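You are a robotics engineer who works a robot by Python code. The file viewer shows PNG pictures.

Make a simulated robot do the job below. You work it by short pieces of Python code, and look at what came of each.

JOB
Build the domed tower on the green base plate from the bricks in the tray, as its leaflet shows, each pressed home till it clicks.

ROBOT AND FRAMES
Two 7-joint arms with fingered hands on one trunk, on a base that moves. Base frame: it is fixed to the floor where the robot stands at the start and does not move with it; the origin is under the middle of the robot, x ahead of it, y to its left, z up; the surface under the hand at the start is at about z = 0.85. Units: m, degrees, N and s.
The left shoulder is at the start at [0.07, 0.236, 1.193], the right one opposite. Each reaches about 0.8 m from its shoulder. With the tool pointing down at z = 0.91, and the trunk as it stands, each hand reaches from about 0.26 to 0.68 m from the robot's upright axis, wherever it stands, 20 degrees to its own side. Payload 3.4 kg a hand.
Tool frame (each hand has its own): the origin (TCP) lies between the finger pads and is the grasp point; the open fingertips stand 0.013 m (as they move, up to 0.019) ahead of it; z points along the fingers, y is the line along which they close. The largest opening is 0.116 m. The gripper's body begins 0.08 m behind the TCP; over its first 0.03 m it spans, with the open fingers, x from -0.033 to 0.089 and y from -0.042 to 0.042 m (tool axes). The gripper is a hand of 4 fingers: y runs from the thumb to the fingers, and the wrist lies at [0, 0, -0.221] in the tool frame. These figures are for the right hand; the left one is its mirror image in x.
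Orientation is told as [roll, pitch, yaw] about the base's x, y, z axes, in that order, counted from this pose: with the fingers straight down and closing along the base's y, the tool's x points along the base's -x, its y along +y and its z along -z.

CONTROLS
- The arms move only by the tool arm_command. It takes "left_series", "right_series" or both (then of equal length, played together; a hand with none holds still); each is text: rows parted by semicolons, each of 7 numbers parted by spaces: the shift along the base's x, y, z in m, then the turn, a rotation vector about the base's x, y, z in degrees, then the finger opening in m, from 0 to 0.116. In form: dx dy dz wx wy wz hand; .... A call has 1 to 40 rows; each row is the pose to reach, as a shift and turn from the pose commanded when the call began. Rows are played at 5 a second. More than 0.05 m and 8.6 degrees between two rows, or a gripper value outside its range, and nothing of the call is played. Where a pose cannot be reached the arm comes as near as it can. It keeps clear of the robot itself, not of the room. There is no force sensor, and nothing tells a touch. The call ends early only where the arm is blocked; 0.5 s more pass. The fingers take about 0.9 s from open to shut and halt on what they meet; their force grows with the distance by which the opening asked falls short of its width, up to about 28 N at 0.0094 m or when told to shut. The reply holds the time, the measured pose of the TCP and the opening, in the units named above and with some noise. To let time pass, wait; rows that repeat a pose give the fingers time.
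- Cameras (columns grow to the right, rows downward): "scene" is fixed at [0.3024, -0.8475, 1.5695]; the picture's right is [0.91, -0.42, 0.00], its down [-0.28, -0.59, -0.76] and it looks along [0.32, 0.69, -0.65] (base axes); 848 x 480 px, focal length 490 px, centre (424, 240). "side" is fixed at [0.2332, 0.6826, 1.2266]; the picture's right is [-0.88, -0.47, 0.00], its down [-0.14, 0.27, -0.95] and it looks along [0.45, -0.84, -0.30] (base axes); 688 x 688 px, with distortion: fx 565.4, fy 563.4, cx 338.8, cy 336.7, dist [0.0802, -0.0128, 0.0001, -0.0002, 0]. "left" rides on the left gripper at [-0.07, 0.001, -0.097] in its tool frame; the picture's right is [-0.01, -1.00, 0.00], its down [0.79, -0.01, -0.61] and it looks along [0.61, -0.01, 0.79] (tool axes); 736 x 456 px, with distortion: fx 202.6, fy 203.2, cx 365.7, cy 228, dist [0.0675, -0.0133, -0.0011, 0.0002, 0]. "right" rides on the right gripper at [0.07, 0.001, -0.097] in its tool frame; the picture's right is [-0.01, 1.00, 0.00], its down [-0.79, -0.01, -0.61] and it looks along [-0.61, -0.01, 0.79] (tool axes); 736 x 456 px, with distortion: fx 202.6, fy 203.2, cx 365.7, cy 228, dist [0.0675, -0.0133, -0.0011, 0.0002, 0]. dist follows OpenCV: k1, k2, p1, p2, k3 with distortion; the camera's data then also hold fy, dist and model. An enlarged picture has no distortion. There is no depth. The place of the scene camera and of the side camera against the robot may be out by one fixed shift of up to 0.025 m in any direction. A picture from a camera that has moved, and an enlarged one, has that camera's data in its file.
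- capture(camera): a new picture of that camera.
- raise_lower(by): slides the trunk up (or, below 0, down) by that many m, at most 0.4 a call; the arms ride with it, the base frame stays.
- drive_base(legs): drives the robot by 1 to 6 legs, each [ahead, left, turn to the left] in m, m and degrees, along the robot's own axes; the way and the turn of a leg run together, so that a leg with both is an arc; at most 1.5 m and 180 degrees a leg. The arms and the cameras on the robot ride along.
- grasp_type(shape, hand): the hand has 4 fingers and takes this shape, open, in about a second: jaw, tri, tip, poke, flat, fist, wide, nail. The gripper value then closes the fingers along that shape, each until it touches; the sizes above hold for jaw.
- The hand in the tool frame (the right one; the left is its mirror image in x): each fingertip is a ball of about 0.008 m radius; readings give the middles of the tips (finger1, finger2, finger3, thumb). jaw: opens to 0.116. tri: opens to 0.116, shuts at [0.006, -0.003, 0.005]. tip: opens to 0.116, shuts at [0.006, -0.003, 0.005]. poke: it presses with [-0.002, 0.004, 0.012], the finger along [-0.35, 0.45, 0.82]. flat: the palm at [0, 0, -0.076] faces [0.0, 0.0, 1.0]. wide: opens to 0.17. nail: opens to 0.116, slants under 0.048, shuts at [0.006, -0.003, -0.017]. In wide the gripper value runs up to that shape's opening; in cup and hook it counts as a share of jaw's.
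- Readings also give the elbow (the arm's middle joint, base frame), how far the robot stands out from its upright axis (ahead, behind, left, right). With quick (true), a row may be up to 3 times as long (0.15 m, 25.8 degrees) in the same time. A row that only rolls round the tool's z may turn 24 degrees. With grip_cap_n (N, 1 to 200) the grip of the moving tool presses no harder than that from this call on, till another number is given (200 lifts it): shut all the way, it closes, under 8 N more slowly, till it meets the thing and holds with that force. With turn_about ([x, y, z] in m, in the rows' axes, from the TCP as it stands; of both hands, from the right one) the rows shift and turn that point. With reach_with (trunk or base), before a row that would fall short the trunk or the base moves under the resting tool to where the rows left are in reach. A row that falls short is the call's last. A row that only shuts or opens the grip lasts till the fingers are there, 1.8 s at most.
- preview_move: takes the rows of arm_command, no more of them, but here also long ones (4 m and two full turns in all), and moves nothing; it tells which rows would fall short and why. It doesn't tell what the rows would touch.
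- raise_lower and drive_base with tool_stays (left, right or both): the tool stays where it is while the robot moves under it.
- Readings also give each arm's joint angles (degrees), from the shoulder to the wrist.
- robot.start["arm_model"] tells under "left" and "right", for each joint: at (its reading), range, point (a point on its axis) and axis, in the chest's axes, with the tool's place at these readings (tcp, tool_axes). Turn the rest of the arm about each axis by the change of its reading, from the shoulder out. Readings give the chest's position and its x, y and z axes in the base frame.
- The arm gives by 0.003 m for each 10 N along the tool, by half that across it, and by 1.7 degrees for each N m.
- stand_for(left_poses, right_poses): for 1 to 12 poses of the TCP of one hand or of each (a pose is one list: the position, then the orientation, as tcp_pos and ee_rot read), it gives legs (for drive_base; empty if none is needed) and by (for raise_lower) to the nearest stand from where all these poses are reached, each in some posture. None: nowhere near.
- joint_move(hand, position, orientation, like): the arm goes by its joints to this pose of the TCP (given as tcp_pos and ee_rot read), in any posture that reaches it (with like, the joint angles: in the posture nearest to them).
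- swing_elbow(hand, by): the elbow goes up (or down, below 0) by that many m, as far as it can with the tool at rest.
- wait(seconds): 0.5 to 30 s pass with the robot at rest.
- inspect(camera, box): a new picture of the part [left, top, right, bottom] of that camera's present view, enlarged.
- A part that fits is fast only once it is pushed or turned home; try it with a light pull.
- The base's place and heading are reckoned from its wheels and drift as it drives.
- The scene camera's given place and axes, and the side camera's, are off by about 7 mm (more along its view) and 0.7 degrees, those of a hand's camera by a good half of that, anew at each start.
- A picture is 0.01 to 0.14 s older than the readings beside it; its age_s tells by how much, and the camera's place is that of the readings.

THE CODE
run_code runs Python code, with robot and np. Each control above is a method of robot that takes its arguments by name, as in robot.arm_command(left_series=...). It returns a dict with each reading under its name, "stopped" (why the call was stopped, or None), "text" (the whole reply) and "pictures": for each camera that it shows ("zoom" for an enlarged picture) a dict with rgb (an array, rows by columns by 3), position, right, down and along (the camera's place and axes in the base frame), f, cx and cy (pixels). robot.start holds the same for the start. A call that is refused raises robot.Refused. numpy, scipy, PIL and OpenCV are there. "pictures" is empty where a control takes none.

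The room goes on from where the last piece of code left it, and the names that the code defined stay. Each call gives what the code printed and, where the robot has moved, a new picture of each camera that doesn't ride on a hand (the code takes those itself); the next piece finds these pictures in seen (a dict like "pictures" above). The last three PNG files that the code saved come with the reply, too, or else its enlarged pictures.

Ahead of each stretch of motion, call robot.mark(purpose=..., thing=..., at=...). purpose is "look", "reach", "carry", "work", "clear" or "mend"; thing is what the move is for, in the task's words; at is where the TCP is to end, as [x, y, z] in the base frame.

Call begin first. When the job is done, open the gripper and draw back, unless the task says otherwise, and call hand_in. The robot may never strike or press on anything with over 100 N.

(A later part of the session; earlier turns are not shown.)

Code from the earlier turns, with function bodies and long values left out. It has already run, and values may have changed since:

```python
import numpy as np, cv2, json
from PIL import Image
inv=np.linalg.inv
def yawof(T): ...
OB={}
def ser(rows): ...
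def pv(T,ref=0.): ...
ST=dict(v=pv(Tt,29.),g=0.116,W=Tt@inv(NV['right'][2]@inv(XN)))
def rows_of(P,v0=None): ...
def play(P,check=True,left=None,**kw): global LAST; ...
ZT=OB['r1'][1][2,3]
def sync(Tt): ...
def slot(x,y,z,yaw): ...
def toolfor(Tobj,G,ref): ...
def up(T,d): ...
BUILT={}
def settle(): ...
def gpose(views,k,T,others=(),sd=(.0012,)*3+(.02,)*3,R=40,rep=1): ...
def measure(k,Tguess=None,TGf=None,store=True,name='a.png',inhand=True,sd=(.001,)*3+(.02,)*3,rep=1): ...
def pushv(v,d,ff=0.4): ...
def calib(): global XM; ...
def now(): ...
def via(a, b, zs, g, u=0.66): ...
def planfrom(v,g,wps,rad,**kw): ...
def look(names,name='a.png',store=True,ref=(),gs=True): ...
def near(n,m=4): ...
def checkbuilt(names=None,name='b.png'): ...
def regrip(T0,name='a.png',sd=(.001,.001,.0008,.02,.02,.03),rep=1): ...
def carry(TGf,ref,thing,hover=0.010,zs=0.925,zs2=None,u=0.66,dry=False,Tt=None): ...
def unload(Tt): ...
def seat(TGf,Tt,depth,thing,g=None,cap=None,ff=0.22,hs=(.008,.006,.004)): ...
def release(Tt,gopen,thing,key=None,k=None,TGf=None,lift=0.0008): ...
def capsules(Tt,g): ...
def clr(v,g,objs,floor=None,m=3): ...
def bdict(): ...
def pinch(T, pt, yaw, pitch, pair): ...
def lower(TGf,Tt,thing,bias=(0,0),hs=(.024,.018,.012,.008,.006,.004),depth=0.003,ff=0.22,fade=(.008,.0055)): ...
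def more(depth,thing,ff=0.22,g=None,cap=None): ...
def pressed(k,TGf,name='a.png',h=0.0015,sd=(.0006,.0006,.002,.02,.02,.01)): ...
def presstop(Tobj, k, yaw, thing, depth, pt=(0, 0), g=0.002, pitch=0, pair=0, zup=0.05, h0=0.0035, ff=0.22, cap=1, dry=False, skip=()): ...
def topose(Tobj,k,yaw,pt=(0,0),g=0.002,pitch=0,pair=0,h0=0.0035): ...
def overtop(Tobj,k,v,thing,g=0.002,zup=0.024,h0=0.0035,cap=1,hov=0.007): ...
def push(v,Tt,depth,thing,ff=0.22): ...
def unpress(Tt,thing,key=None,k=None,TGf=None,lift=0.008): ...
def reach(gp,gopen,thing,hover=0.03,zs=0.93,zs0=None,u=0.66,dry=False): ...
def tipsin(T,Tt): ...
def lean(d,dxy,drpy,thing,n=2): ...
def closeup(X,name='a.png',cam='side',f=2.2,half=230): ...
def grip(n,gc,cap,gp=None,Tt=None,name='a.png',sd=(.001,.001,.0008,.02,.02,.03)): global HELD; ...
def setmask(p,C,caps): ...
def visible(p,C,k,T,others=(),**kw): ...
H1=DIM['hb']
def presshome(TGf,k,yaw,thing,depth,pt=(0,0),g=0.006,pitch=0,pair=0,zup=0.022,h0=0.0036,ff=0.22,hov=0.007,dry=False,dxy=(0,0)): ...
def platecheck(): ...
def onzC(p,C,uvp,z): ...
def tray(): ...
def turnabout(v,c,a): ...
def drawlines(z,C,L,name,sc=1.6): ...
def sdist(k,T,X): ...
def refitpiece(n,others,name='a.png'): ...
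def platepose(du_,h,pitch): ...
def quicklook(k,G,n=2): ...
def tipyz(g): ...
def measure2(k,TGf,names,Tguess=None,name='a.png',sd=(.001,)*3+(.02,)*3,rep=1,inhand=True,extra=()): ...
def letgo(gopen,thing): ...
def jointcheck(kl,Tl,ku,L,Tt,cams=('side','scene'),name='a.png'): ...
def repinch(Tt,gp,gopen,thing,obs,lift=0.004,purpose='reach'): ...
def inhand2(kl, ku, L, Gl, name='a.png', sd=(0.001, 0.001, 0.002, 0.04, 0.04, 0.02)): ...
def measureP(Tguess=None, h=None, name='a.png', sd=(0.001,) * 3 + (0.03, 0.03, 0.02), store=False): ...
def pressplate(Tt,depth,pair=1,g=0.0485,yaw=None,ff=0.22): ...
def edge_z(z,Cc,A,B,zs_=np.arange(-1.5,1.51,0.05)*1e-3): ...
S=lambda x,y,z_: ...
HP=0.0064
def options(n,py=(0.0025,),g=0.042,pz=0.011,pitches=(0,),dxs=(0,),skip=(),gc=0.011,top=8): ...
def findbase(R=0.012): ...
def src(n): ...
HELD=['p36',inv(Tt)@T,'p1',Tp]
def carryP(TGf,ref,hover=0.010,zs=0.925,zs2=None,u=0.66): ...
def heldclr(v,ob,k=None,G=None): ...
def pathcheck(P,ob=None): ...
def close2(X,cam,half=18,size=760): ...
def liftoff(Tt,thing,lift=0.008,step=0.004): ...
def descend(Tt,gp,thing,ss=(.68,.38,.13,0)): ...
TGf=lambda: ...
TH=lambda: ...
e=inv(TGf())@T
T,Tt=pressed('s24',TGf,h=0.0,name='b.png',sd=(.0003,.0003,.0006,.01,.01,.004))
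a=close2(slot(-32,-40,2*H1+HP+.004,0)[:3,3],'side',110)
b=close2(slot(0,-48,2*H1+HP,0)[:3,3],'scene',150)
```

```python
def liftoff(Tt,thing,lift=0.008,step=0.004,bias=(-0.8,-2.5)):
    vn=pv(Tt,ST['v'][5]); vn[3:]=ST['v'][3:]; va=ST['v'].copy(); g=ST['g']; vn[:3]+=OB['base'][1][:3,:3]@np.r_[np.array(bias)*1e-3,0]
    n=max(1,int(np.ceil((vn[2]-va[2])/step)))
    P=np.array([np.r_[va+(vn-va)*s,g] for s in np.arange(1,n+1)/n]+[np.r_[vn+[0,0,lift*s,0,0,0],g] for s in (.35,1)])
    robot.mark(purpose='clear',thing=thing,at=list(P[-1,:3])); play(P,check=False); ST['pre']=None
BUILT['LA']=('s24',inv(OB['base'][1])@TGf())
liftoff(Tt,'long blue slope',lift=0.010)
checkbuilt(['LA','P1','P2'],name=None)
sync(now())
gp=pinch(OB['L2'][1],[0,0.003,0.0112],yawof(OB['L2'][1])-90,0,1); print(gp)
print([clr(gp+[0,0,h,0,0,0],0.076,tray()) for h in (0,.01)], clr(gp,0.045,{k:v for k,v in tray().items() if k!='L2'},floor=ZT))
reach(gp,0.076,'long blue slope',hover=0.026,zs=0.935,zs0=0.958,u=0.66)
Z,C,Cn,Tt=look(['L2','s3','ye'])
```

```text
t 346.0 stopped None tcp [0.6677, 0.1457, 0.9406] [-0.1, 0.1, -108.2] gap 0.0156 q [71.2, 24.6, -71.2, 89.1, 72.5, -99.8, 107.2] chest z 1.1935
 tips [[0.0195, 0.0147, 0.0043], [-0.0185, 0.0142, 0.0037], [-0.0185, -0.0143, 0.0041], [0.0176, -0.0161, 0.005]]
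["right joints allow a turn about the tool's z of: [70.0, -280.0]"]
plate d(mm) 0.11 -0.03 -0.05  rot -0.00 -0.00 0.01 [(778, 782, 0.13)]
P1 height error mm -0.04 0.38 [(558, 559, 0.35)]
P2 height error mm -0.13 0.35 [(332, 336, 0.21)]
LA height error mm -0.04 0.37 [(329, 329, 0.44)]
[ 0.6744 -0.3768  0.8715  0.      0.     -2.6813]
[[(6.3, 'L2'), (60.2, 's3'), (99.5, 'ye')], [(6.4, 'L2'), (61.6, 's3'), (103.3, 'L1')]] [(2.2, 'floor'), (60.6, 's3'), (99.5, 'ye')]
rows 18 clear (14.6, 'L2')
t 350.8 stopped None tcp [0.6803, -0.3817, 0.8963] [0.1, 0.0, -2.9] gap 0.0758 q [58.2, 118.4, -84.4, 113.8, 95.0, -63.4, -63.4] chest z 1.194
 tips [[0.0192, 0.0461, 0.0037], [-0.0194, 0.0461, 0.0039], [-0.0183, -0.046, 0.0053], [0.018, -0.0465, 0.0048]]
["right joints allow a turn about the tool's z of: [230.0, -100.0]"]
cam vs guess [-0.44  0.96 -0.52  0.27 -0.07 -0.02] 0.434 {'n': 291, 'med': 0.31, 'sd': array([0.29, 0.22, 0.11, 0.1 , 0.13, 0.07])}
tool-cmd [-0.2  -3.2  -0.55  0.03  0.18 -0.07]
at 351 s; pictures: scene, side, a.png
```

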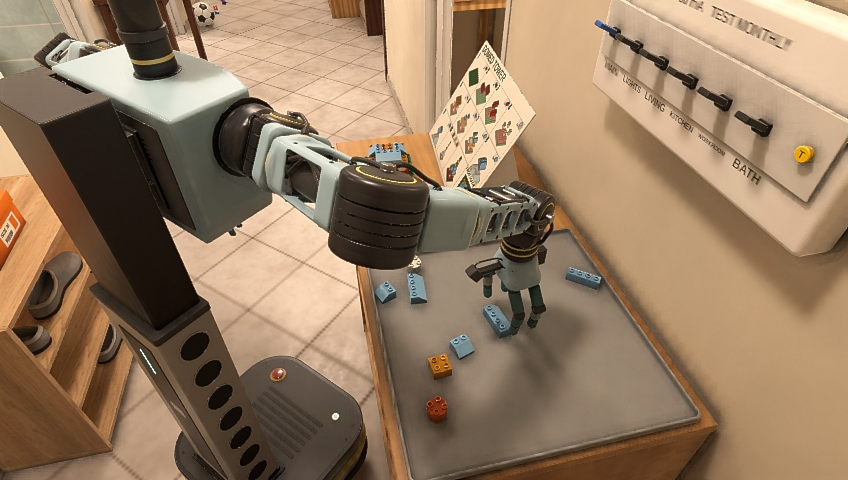

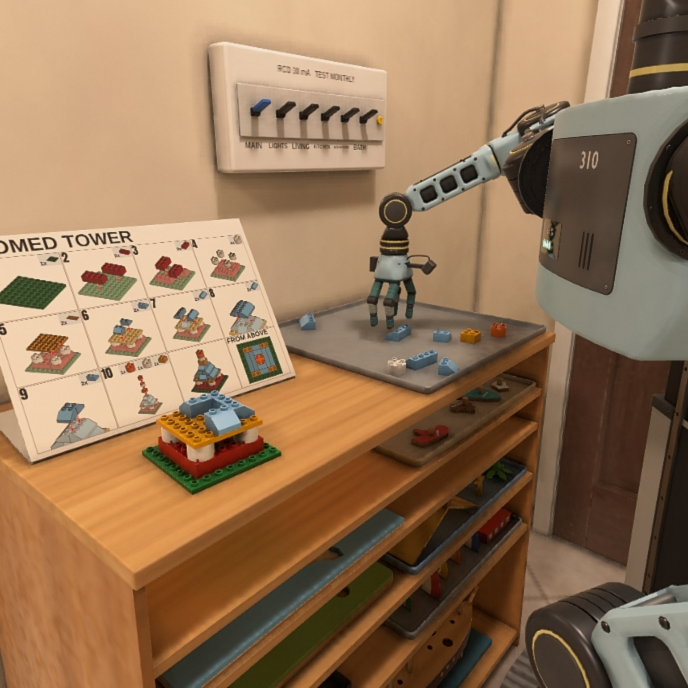

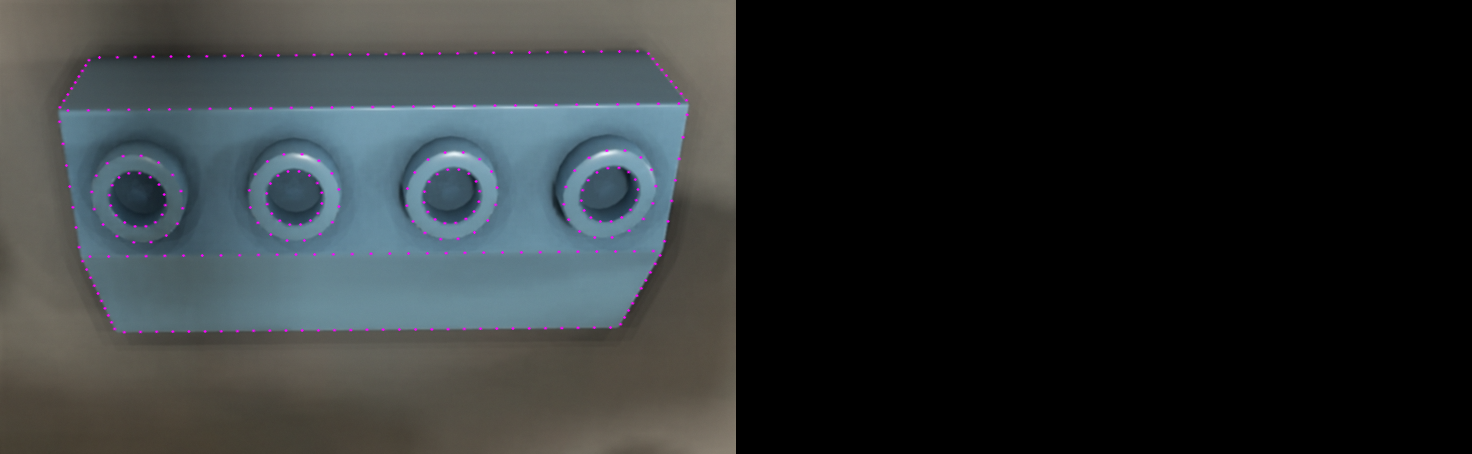

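```python
descend(Tt,gp,'long blue slope')
Z,C,Cn,Tt=look(['L2'],name=None,store=False); tipsin(OB['L2'][1],Tt)
T,Tt=grip('L2',0.052,4,gp,Tt)
TGf=lambda:slot(0,32,2*H1+HP,180)
TH=lambda:slot(0,36,2*H1+HP,180)
P=carryP(TH,72,hover=0.011,zs=0.92,zs2=0.965,u=0.63); pathcheck(P)
print(robot.preview_move(right_series=ser(rows_of(P)))['text'])
```

```text
t 352.0 stopped None tcp [0.6798, -0.3775, 0.8716] [0.1, 0.0, -2.9] gap 0.0758 q [56.8, 115.8, -87.2, 112.7, 93.1, -59.3, -61.9] chest z 1.194
 tips [[0.0192, 0.0461, 0.0037], [-0.0194, 0.0461, 0.0039], [-0.0183, -0.046, 0.0053], [0.018, -0.0465, 0.0048]]
["right joints allow a turn about the tool's z of: [230.0, -110.0]"]
cam vs guess [-0.95 -0.47 -0.78  0.25 -0.02 -0.01] 0.407 {'n': 292, 'med': 0.35, 'sd': array([0.25, 0.18, 0.09, 0.1 , 0.13, 0.06])}
tool-cmd [-0.61  0.53 -0.22  0.05  0.35 -0.06]
tips in piece [[46.6, 3.8, 12.2], [46.6, -34.8, 11.8], [-45.5, -33.6, 10.3], [-46.0, 2.7, 11.0]]
t 353.6 stopped None tcp [0.681, -0.3773, 0.8721] [0.0, -0.4, -2.9] gap 0.0551 q [58.3, 116.0, -88.0, 113.1, 92.2, -59.8, -61.5] chest z 1.1927
 tips [[0.0189, 0.0383, 0.0042], [-0.0195, 0.0302, 0.0038], [-0.0192, -0.0297, 0.0039], [0.0179, -0.038, 0.0037]]
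["right joints allow a turn about the tool's z of: [230.0, -110.0]"]
moved d(mm) -0.49 0.15 -0.37  rot -0.20 -0.43 -0.08 0.443 [(465, 482, 0.28)]
in hand [0.0162 0.0007 0.0154 | -179.96 -0.17 89.97] tool-cmd [-0.36 -0.42 -0.84 -0.14 -0.4  -0.1 ]
[[37.6, 2.7, 11.3], [29.4, -35.7, 11.7], [-30.5, -35.4, 11.4], [-38.7, 1.7, 11.6]]
0 [ 0.674 -0.377  0.884  0.     0.    -2.681  0.052] (55.5, 's3') (61.7, 's3')
1 [ 0.675 -0.376  0.908  0.    -0.    -2.578  0.052] (59.7, 's3') (68.1, 's3')
2 [ 0.681 -0.349  0.927  0.008 -0.002  0.695  0.052] (75.5, 's3') (83.7, 's3')
3 [ 0.688 -0.308  0.936  0.019 -0.004  5.563  0.052] (97.2, 's3') (93.1, 'rim')
4 [ 0.686 -0.266  0.942  0.03  -0.007 10.586  0.052] (78.0, 'w1') (73.8, 'rim')
5 [ 0.679 -0.225  0.948  0.042 -0.009 15.586  0.052] (69.6, 'w1') (69.8, 'rim')
6 [ 0.668 -0.185  0.952  0.053 -0.012 20.529  0.052] (68.3, 'w1') (72.4, 'rim')
7 [ 0.657 -0.144  0.956  0.064 -0.014 25.451  0.052] (72.9, 'w1') (76.5, 'rim')
8 [ 0.648 -0.103  0.96   0.076 -0.017 30.451  0.052] (78.1, 'rim') (79.9, 'rim')
9 [ 0.644 -0.061  0.963  0.087 -0.019 35.517  0.052] (91.0, 'rim') (94.0, 'rim')
10 [ 0.645 -0.019  0.964  0.099 -0.022 40.588  0.052] (117.0, 'rim') (108.5, 'LA')
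11 [ 0.65   0.023  0.965  0.11  -0.024 45.605  0.052] (93.1, 'LA') (74.2, 'LA')
12 [ 0.658  0.065  0.965  0.122 -0.027 50.55   0.052] (60.4, 'LA') (46.9, 'LA')
13 [ 0.666  0.106  0.965  0.133 -0.029 55.487  0.052] (34.8, 'LA') (26.8, 'LA')
14 [ 0.675  0.148  0.965  0.144 -0.032 60.424  0.052] (24.6, 'LA') (26.6, 'LA')
15 [ 0.683  0.189  0.965  0.155 -0.034 65.36   0.052] (24.6, 'LA') (26.8, 'LA')
16 [ 0.69   0.223  0.965  0.165 -0.036 69.474  0.052] (17.5, 'S1') (24.1, 'S1')
17 [ 0.694  0.244  0.954  0.17  -0.038 71.925  0.052] (7.6, 'S1') (16.2, 'S1')
18 [ 0.694  0.244  0.937  0.171 -0.038 71.97   0.052] (4.3, 'S1') (10.4, 'S1')
19 [ 0.694  0.244  0.928  0.171 -0.038 71.97   0.052] (4.3, 'S1') (8.4, 'P2')
every row is in reach
right fingertips at the last pose, as now bent (base frame): [[0.659, 0.237, 0.924], [0.678, 0.27, 0.925], [0.735, 0.252, 0.925], [0.731, 0.214, 0.924]]
at 354 s; pictures: scene, side, a.png
```

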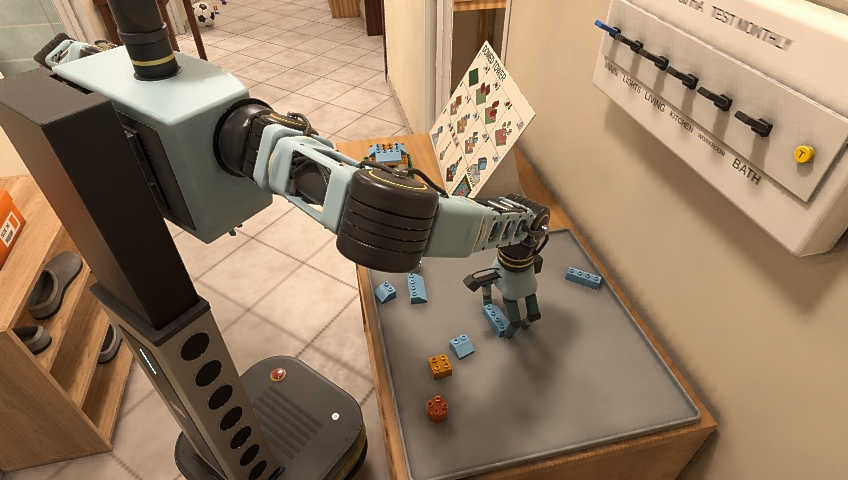

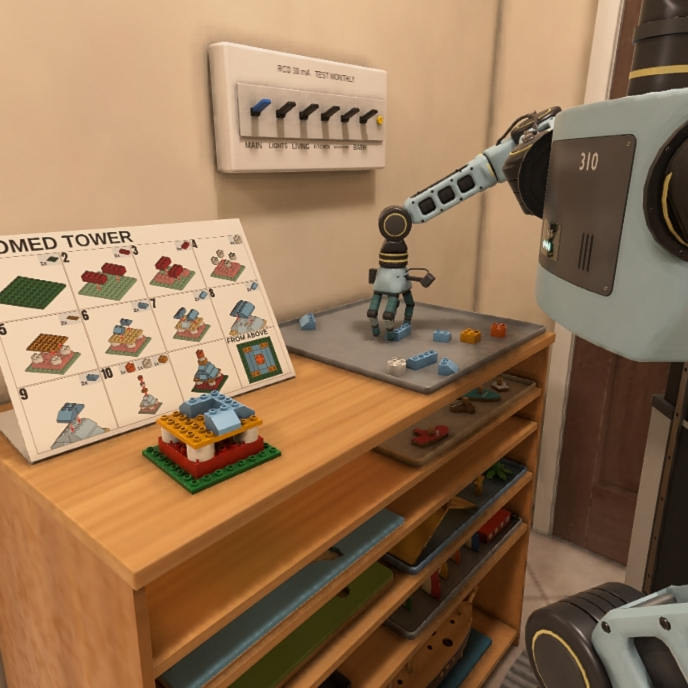

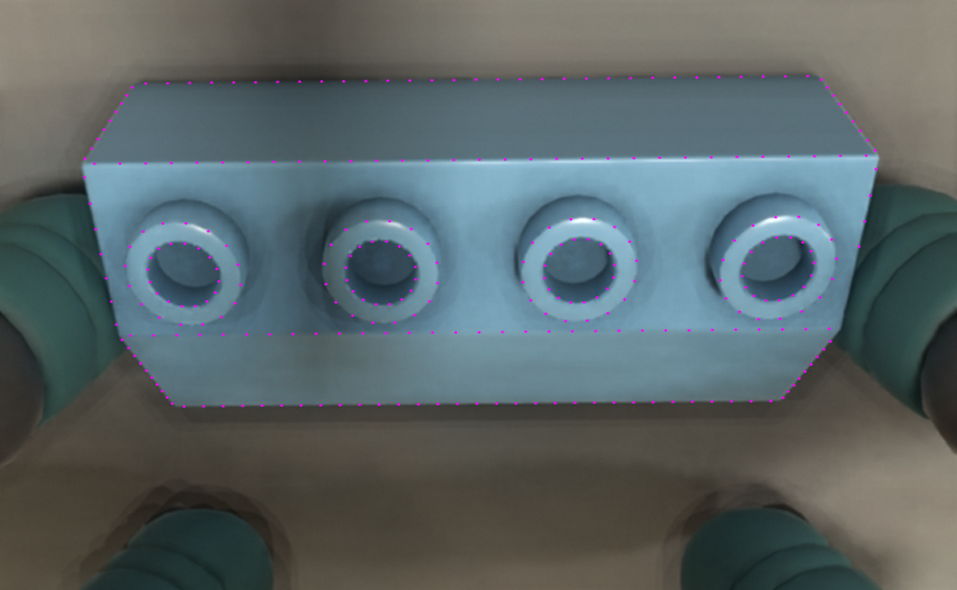

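```python
TH=lambda:slot(0,38,2*H1+HP,180)
carry(TH,72,'long blue slope',hover=0.013,zs=0.92,zs2=0.968,u=0.63)
platecheck()
T,Tt=measure('s24',TGf=TGf)
```

```text
rows 20 to [ 0.695   0.2463  0.9299  0.1705 -0.0376 71.9703]
t 358.7 stopped None tcp [0.7018, 0.2449, 0.931] [-0.2, -0.5, 72.0] gap 0.0543 q [78.7, 0.1, -75.8, 48.4, 71.9, -92.2, -86.8] chest z 1.1934
 tips [[0.0189, 0.0383, 0.0042], [-0.0191, 0.0285, 0.004], [-0.0192, -0.0297, 0.0039], [0.0179, -0.038, 0.0037]]
["right joints allow a turn about the tool's z of: [260.0, -80.0]"]
plate d(mm) -0.05 0.03 -0.02  rot -0.00 -0.00 0.01 [(779, 783, 0.15)]
plate d(mm) -0.03 0.01 0.00  rot 0.00 0.00 -0.01 [(499, 503, 0.15)]
cam vs guess [ 0.72 -0.52 -0.19 -0.13 -0.01 -0.04] 0.414 {'n': 727, 'med': 0.56, 'sd': array([0.18, 0.23, 0.12, 0.12, 0.08, 0.06])}
OFFSET  : d(mm) 2.24 7.55 12.57  rot 0.47 -0.60 -0.00 0.447 [(476, 482, 0.38), (180, 184, 0.4)]
tool-cmd [ 2.16  0.45 -0.03 -0.46 -0.52  0.11]
in hand [0.0159 0.0006 0.0157 | -179.91 -0.32 90.07]
at 359 s; pictures: scene, side, a.png
```

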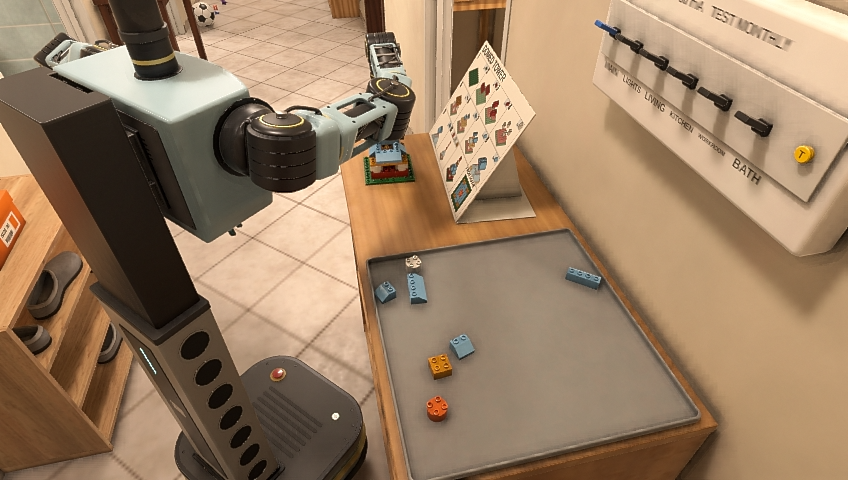

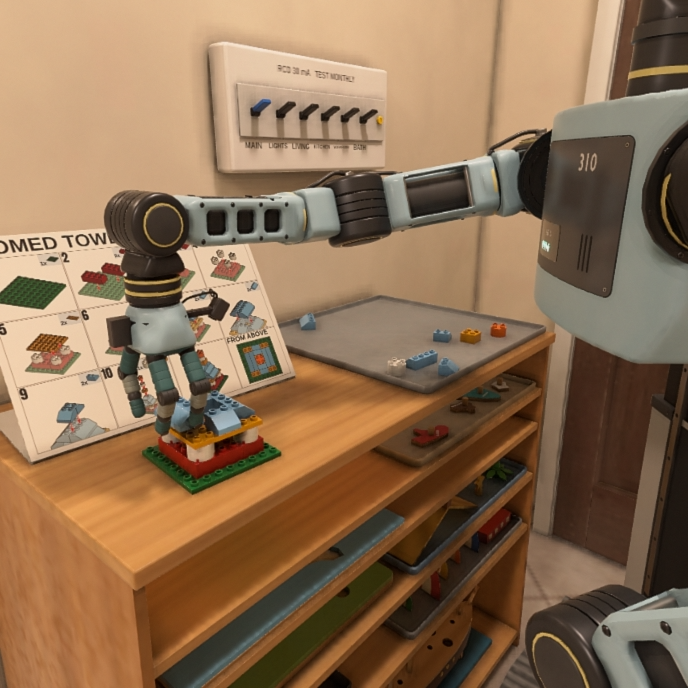

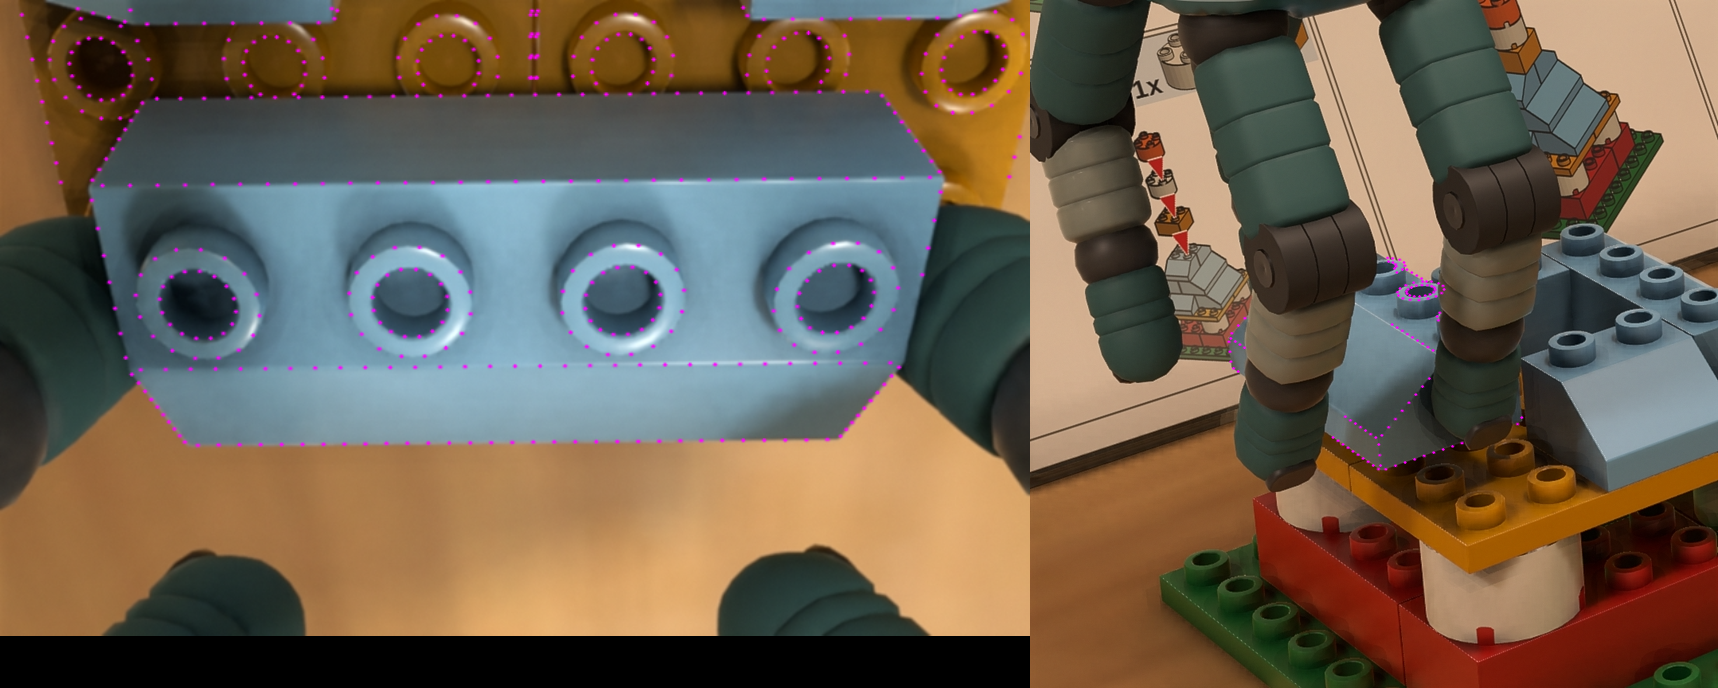

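```python
def comein(TGf,Tt,thing,hend=0.0058,bias=(0,0),n=4):
    # straight, easing move from the hover pose to just above the studs
    sync(Tt); v0=ST['v'].copy(); vs=toolfor(up(TGf(),hend),HELD[1],v0[5]); vs[:3]+=OB['base'][1][:3,:3]@np.r_[np.array(bias)*1e-3,0]
    P=[]
    for s in np.arange(1,n+1)/n:
        a=1-(1-s)**2; w=v0+(vs-v0)*a; w[2]=v0[2]+(vs[2]-v0[2])*s; P.append(np.r_[w,ST['g']])
    robot.mark(purpose='carry',thing=thing,at=list(vs[:3])); play(np.array(P),check=False)
comein(TGf,Tt,'long blue slope',bias=(0,0.4))
T,Tt=measure('s24',TGf=TGf,name='b.png')
e=inv(TGf())@T
assert np.abs(e[:2,3]).max()<0.0016
lower(TGf,Tt,'long blue slope',hs=(.0055,.005,.004),depth=0.0012)
platecheck()
T,Tt=measure('s24',TGf=TGf)
```

```text
t 360.0 stopped None tcp [0.6967, 0.2386, 0.9247] [0.7, 0.0, 71.9] gap 0.0543 q [77.5, 1.6, -75.6, 50.7, 72.2, -92.5, -86.0] chest z 1.1934
 tips [[0.0189, 0.0383, 0.0042], [-0.0191, 0.0285, 0.004], [-0.0192, -0.0297, 0.0039], [0.0179, -0.038, 0.0037]]
["right joints allow a turn about the tool's z of: [260.0, -80.0]"]
plate d(mm) -0.03 0.01 0.00  rot 0.00 0.00 -0.01 [(499, 503, 0.16)]
cam vs guess [-0.92  0.78 -0.22  0.17 -0.12 -0.06] 0.406 {'n': 601, 'med': 0.48, 'sd': array([0.17, 0.22, 0.12, 0.13, 0.08, 0.06])}
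OFFSET  : d(mm) 0.13 0.01 6.05  rot -0.04 0.40 0.05 0.431 [(416, 427, 0.39), (180, 184, 0.43)]
tool-cmd [ 0.16 -0.42  0.11  0.26  0.18 -0.06]
in hand [0.0159 0.0007 0.0156 | 179.95 -0.18 89.96]
t 360.9 stopped None tcp [0.6966, 0.2394, 0.9206] [0.2, 0.1, 72.0] gap 0.0542 q [77.4, 1.6, -75.9, 51.1, 71.8, -92.4, -85.6] chest z 1.1934
 tips [[0.0189, 0.0383, 0.0042], [-0.0191, 0.0285, 0.004], [-0.0192, -0.0297, 0.0039], [0.0179, -0.038, 0.0037]]
["right joints allow a turn about the tool's z of: [260.0, -80.0]"]
plate d(mm) 0.02 -0.01 -0.03  rot 0.00 0.00 -0.00 [(779, 783, 0.15)]
plate d(mm) -0.05 0.02 0.00  rot 0.00 0.00 -0.01 [(500, 503, 0.15)]
cam vs guess [-0.58 -0.87 -0.72  0.03 -0.05  0.01] 0.412 {'n': 608, 'med': 0.55, 'sd': array([0.16, 0.21, 0.11, 0.13, 0.08, 0.06])}
OFFSET  : d(mm) -0.99 -0.23 4.26  rot 0.30 -0.22 0.10 0.427 [(413, 420, 0.39), (177, 182, 0.32)]
tool-cmd [-1.27 -0.11  1.26  0.05  0.2   0.15]
in hand [0.0157 0.0007 0.0154 | 179.46 -0.45 90.01]
at 361 s; pictures: scene, side, b.png, a.png
```

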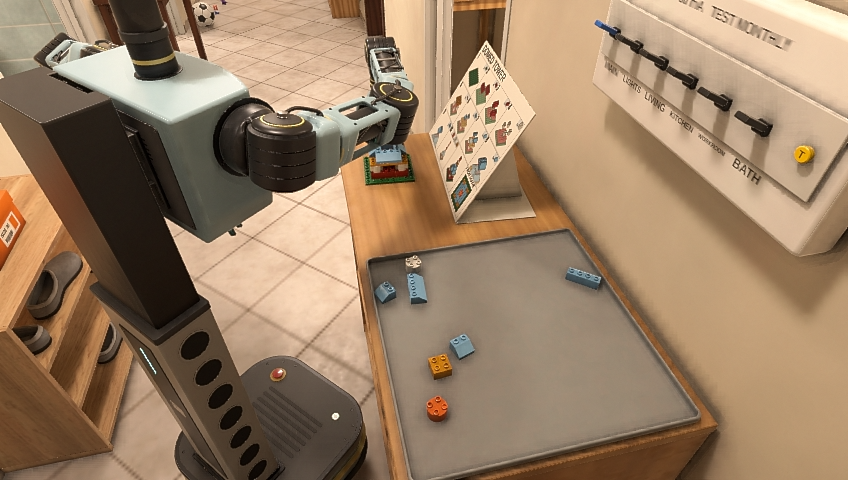

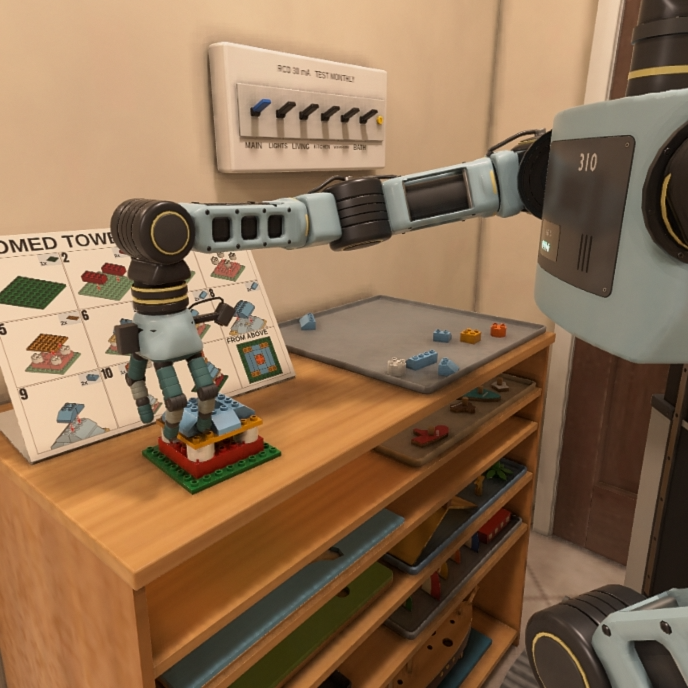

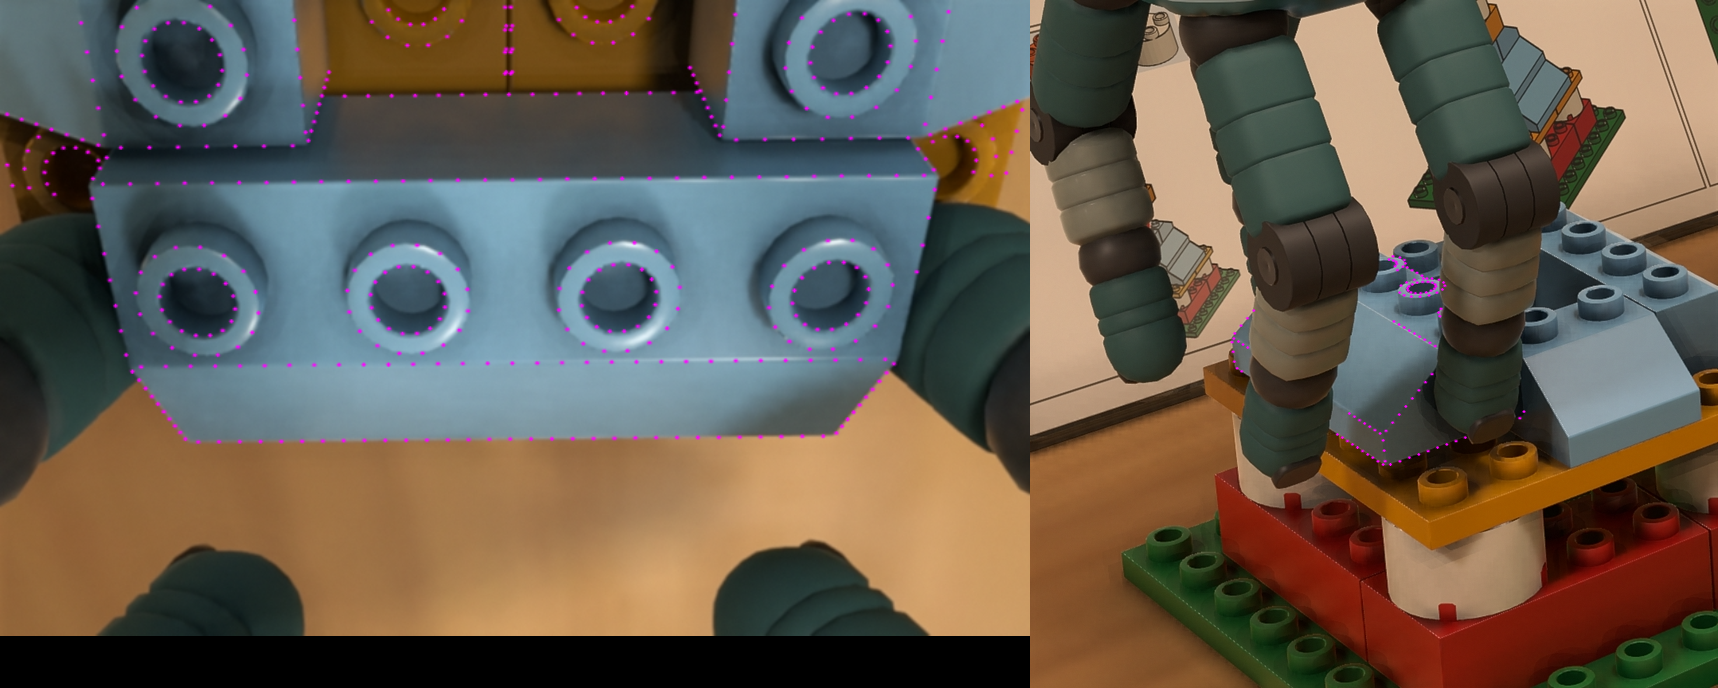

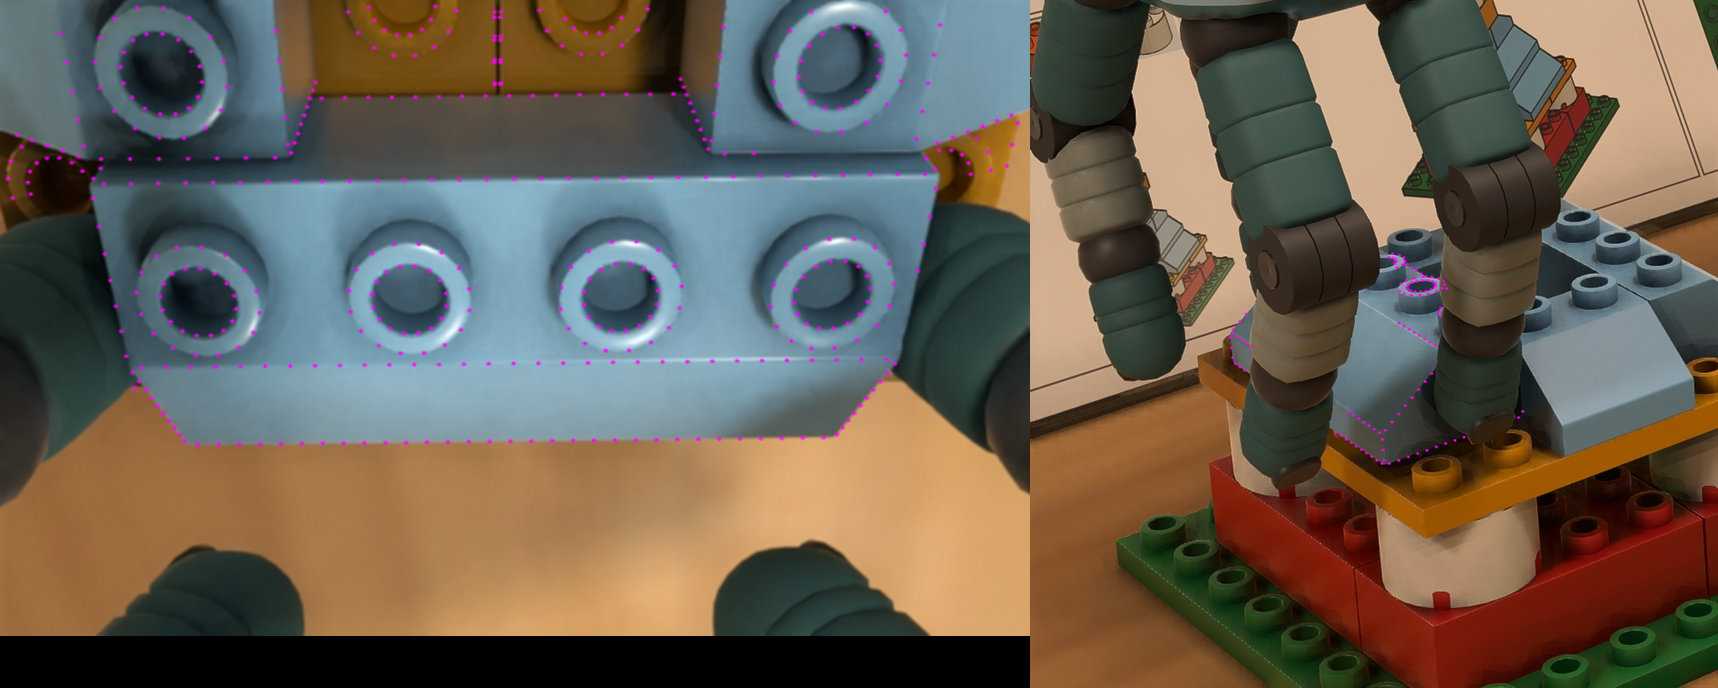

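```python
letgo(0.072,'long blue slope'); platecheck()
T,Tt=measure('s24',Tguess=up(TGf(),0.0036),TGf=TGf,store=False,inhand=False); sync(Tt); tipsin(T,Tt)
```

```text
t 362.1 stopped None tcp [0.6976, 0.2398, 0.9194] [0.2, -0.2, 72.0] gap 0.0719 q [77.2, 1.8, -75.9, 51.5, 71.6, -92.1, -85.4] chest z 1.1934
 tips [[0.0184, 0.0453, 0.0054], [-0.019, 0.0443, 0.0051], [-0.0189, -0.0423, 0.0047], [0.0173, -0.0442, 0.0045]]
["right joints allow a turn about the tool's z of: [260.0, -80.0]"]
plate d(mm) -0.22 -0.02 -0.03  rot -0.00 -0.00 0.06 [(778, 783, 0.15)]
plate d(mm) -0.04 0.01 0.00  rot 0.00 0.00 -0.01 [(500, 503, 0.15)]
cam vs guess [-0.59 -0.36 -0.44 -0.04  0.01 -0.1 ] 0.405 {'n': 653, 'med': 0.51, 'sd': array([0.16, 0.17, 0.09, 0.1 , 0.08, 0.05])}
OFFSET  : d(mm) 0.08 0.10 3.95  rot 1.27 -0.28 -0.13 0.457 [(420, 428, 0.36), (163, 163, 0.26)]
tool-cmd [-0.61  0.22  0.28 -0.13 -0.24  0.11]
tips in piece [[44.8, 2.3, 9.5], [43.9, -35.1, 9.1], [-42.7, -35.3, 9.0], [-44.7, 0.9, 9.9]]
at 362 s; pictures: scene, side, a.png
```

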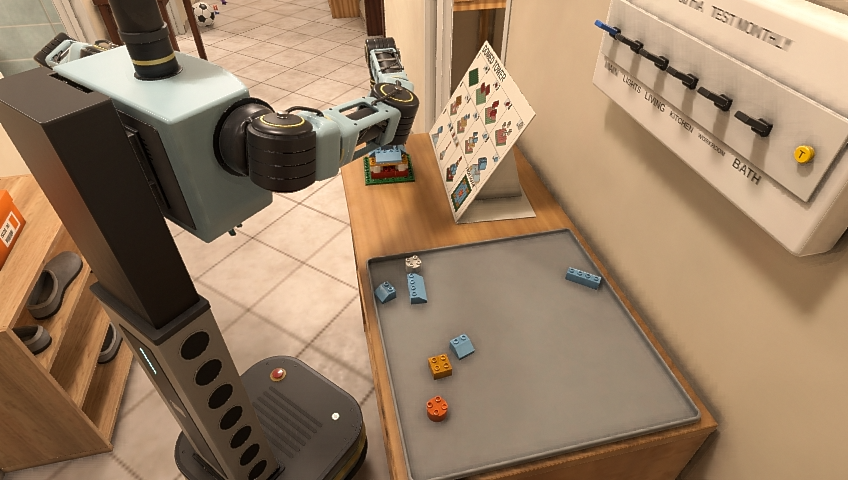

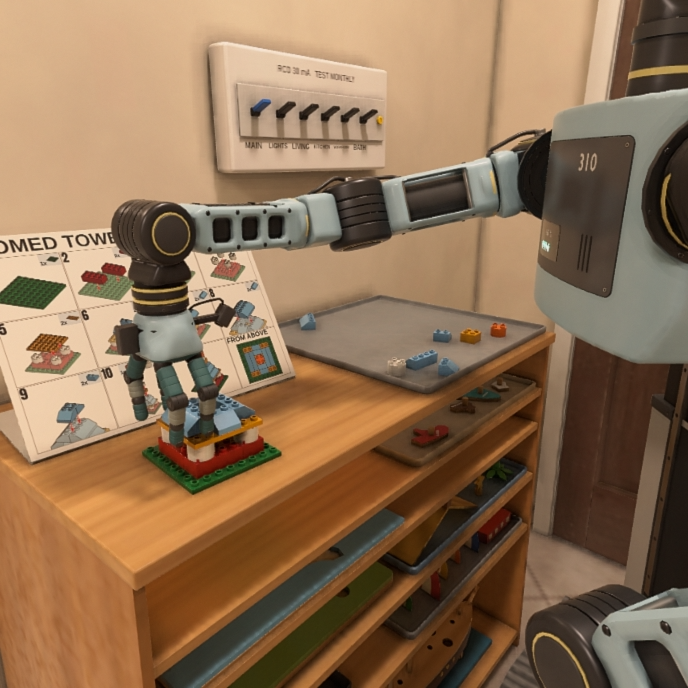

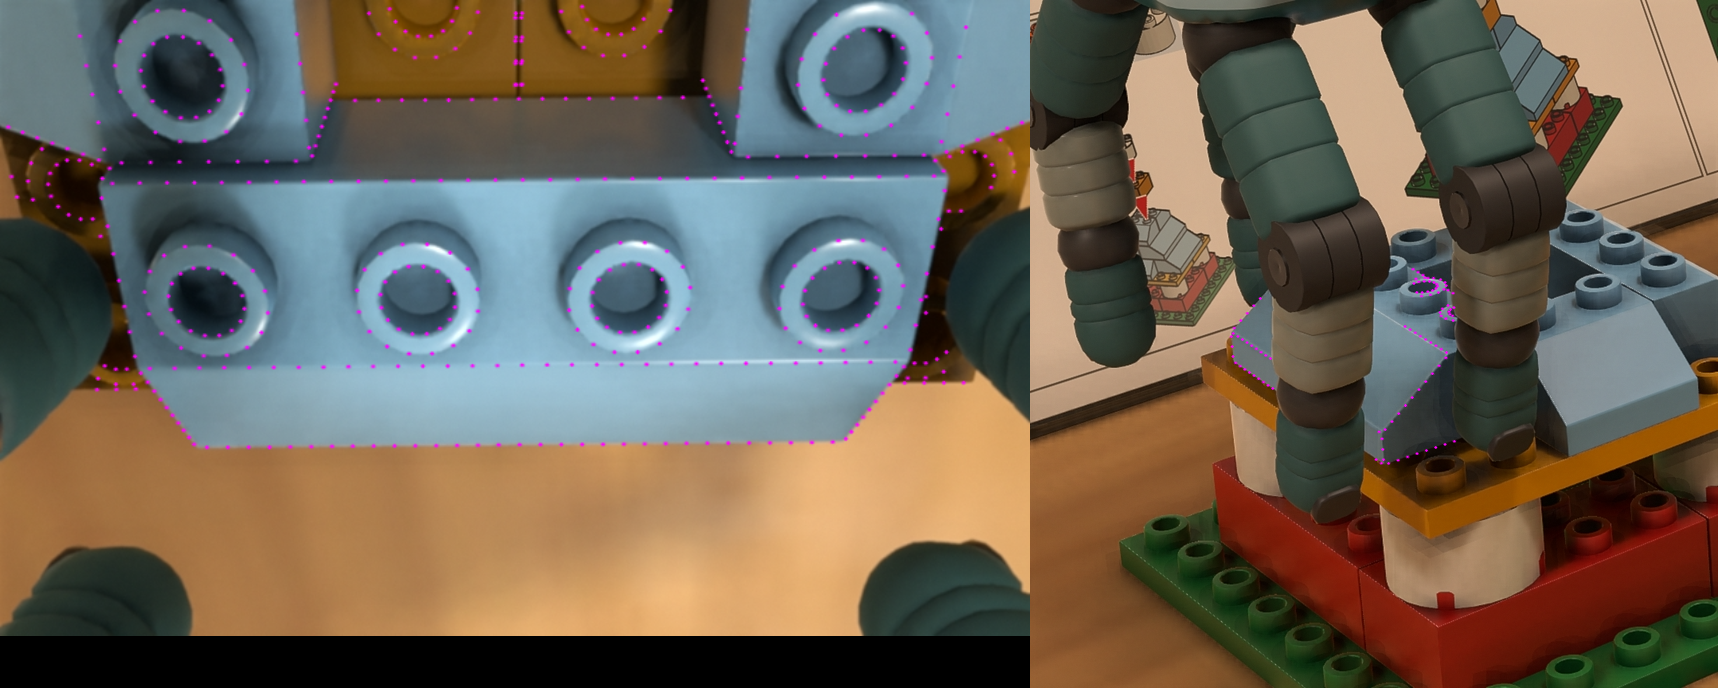

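```python
presshome(TGf,'s24',yawof(TGf())-90,'long blue slope',0.027,pt=(0,0.004),g=0.016,pair=1,zup=0.025,h0=0.0035,dxy=(-1,1.5),cap=12)
platecheck()
T,Tt=pressed('s24',TGf,h=0.0003,name='b.png',sd=(.0003,.0003,.001,.01,.01,.004))
closeup(slot(0,48,2*H1+HP,0)[:3,3])
```

```text
way (5.2, 'it') others when home [(7.7, 'S1'), (7.7, 'S2')]
t 367.7 stopped None tcp [0.6989, 0.2419, 0.93] [-0.2, 0.9, 72.1] gap 0.0175 q [79.5, -1.5, -77.3, 45.0, 73.4, -92.5, -88.2] chest z 1.194
 tips [[0.0189, 0.0112, 0.0006], [-0.02, 0.0071, 0.0022], [-0.0186, -0.0069, 0.0025], [0.0186, -0.0114, 0.0014]]
["right joints allow a turn about the tool's z of: [260.0, -80.0]"]
plate d(mm) 0.02 0.01 -0.06  rot -0.00 0.00 0.00 [(777, 782, 0.14)]
plate d(mm) -0.09 0.04 0.00  rot 0.00 0.00 -0.00 [(499, 503, 0.14)]
cam vs guess [-0.5   0.1  -0.8  -0.09  0.04 -0.04] 0.425 {'n': 635, 'med': 0.51, 'sd': array([0.17, 0.2 , 0.1 , 0.11, 0.07, 0.05])}
OFFSET  : d(mm) 0.06 0.16 0.10  rot 0.49 -0.20 -0.11 0.398 [(196, 202, 0.39), (232, 238, 0.26)]
tool-cmd [-2.62 -1.62 16.01 -0.28  0.82  0.13]
in hand [0.0178 0.0012 0.0290 | 178.69 0.08 90.24]
[[10.0, 0.5, 28.4], [6.1, -38.4, 25.9], [-8.0, -37.1, 25.6], [-12.6, 0.1, 27.6]]
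at 368 s; pictures: scene, side, b.png, a.png
```

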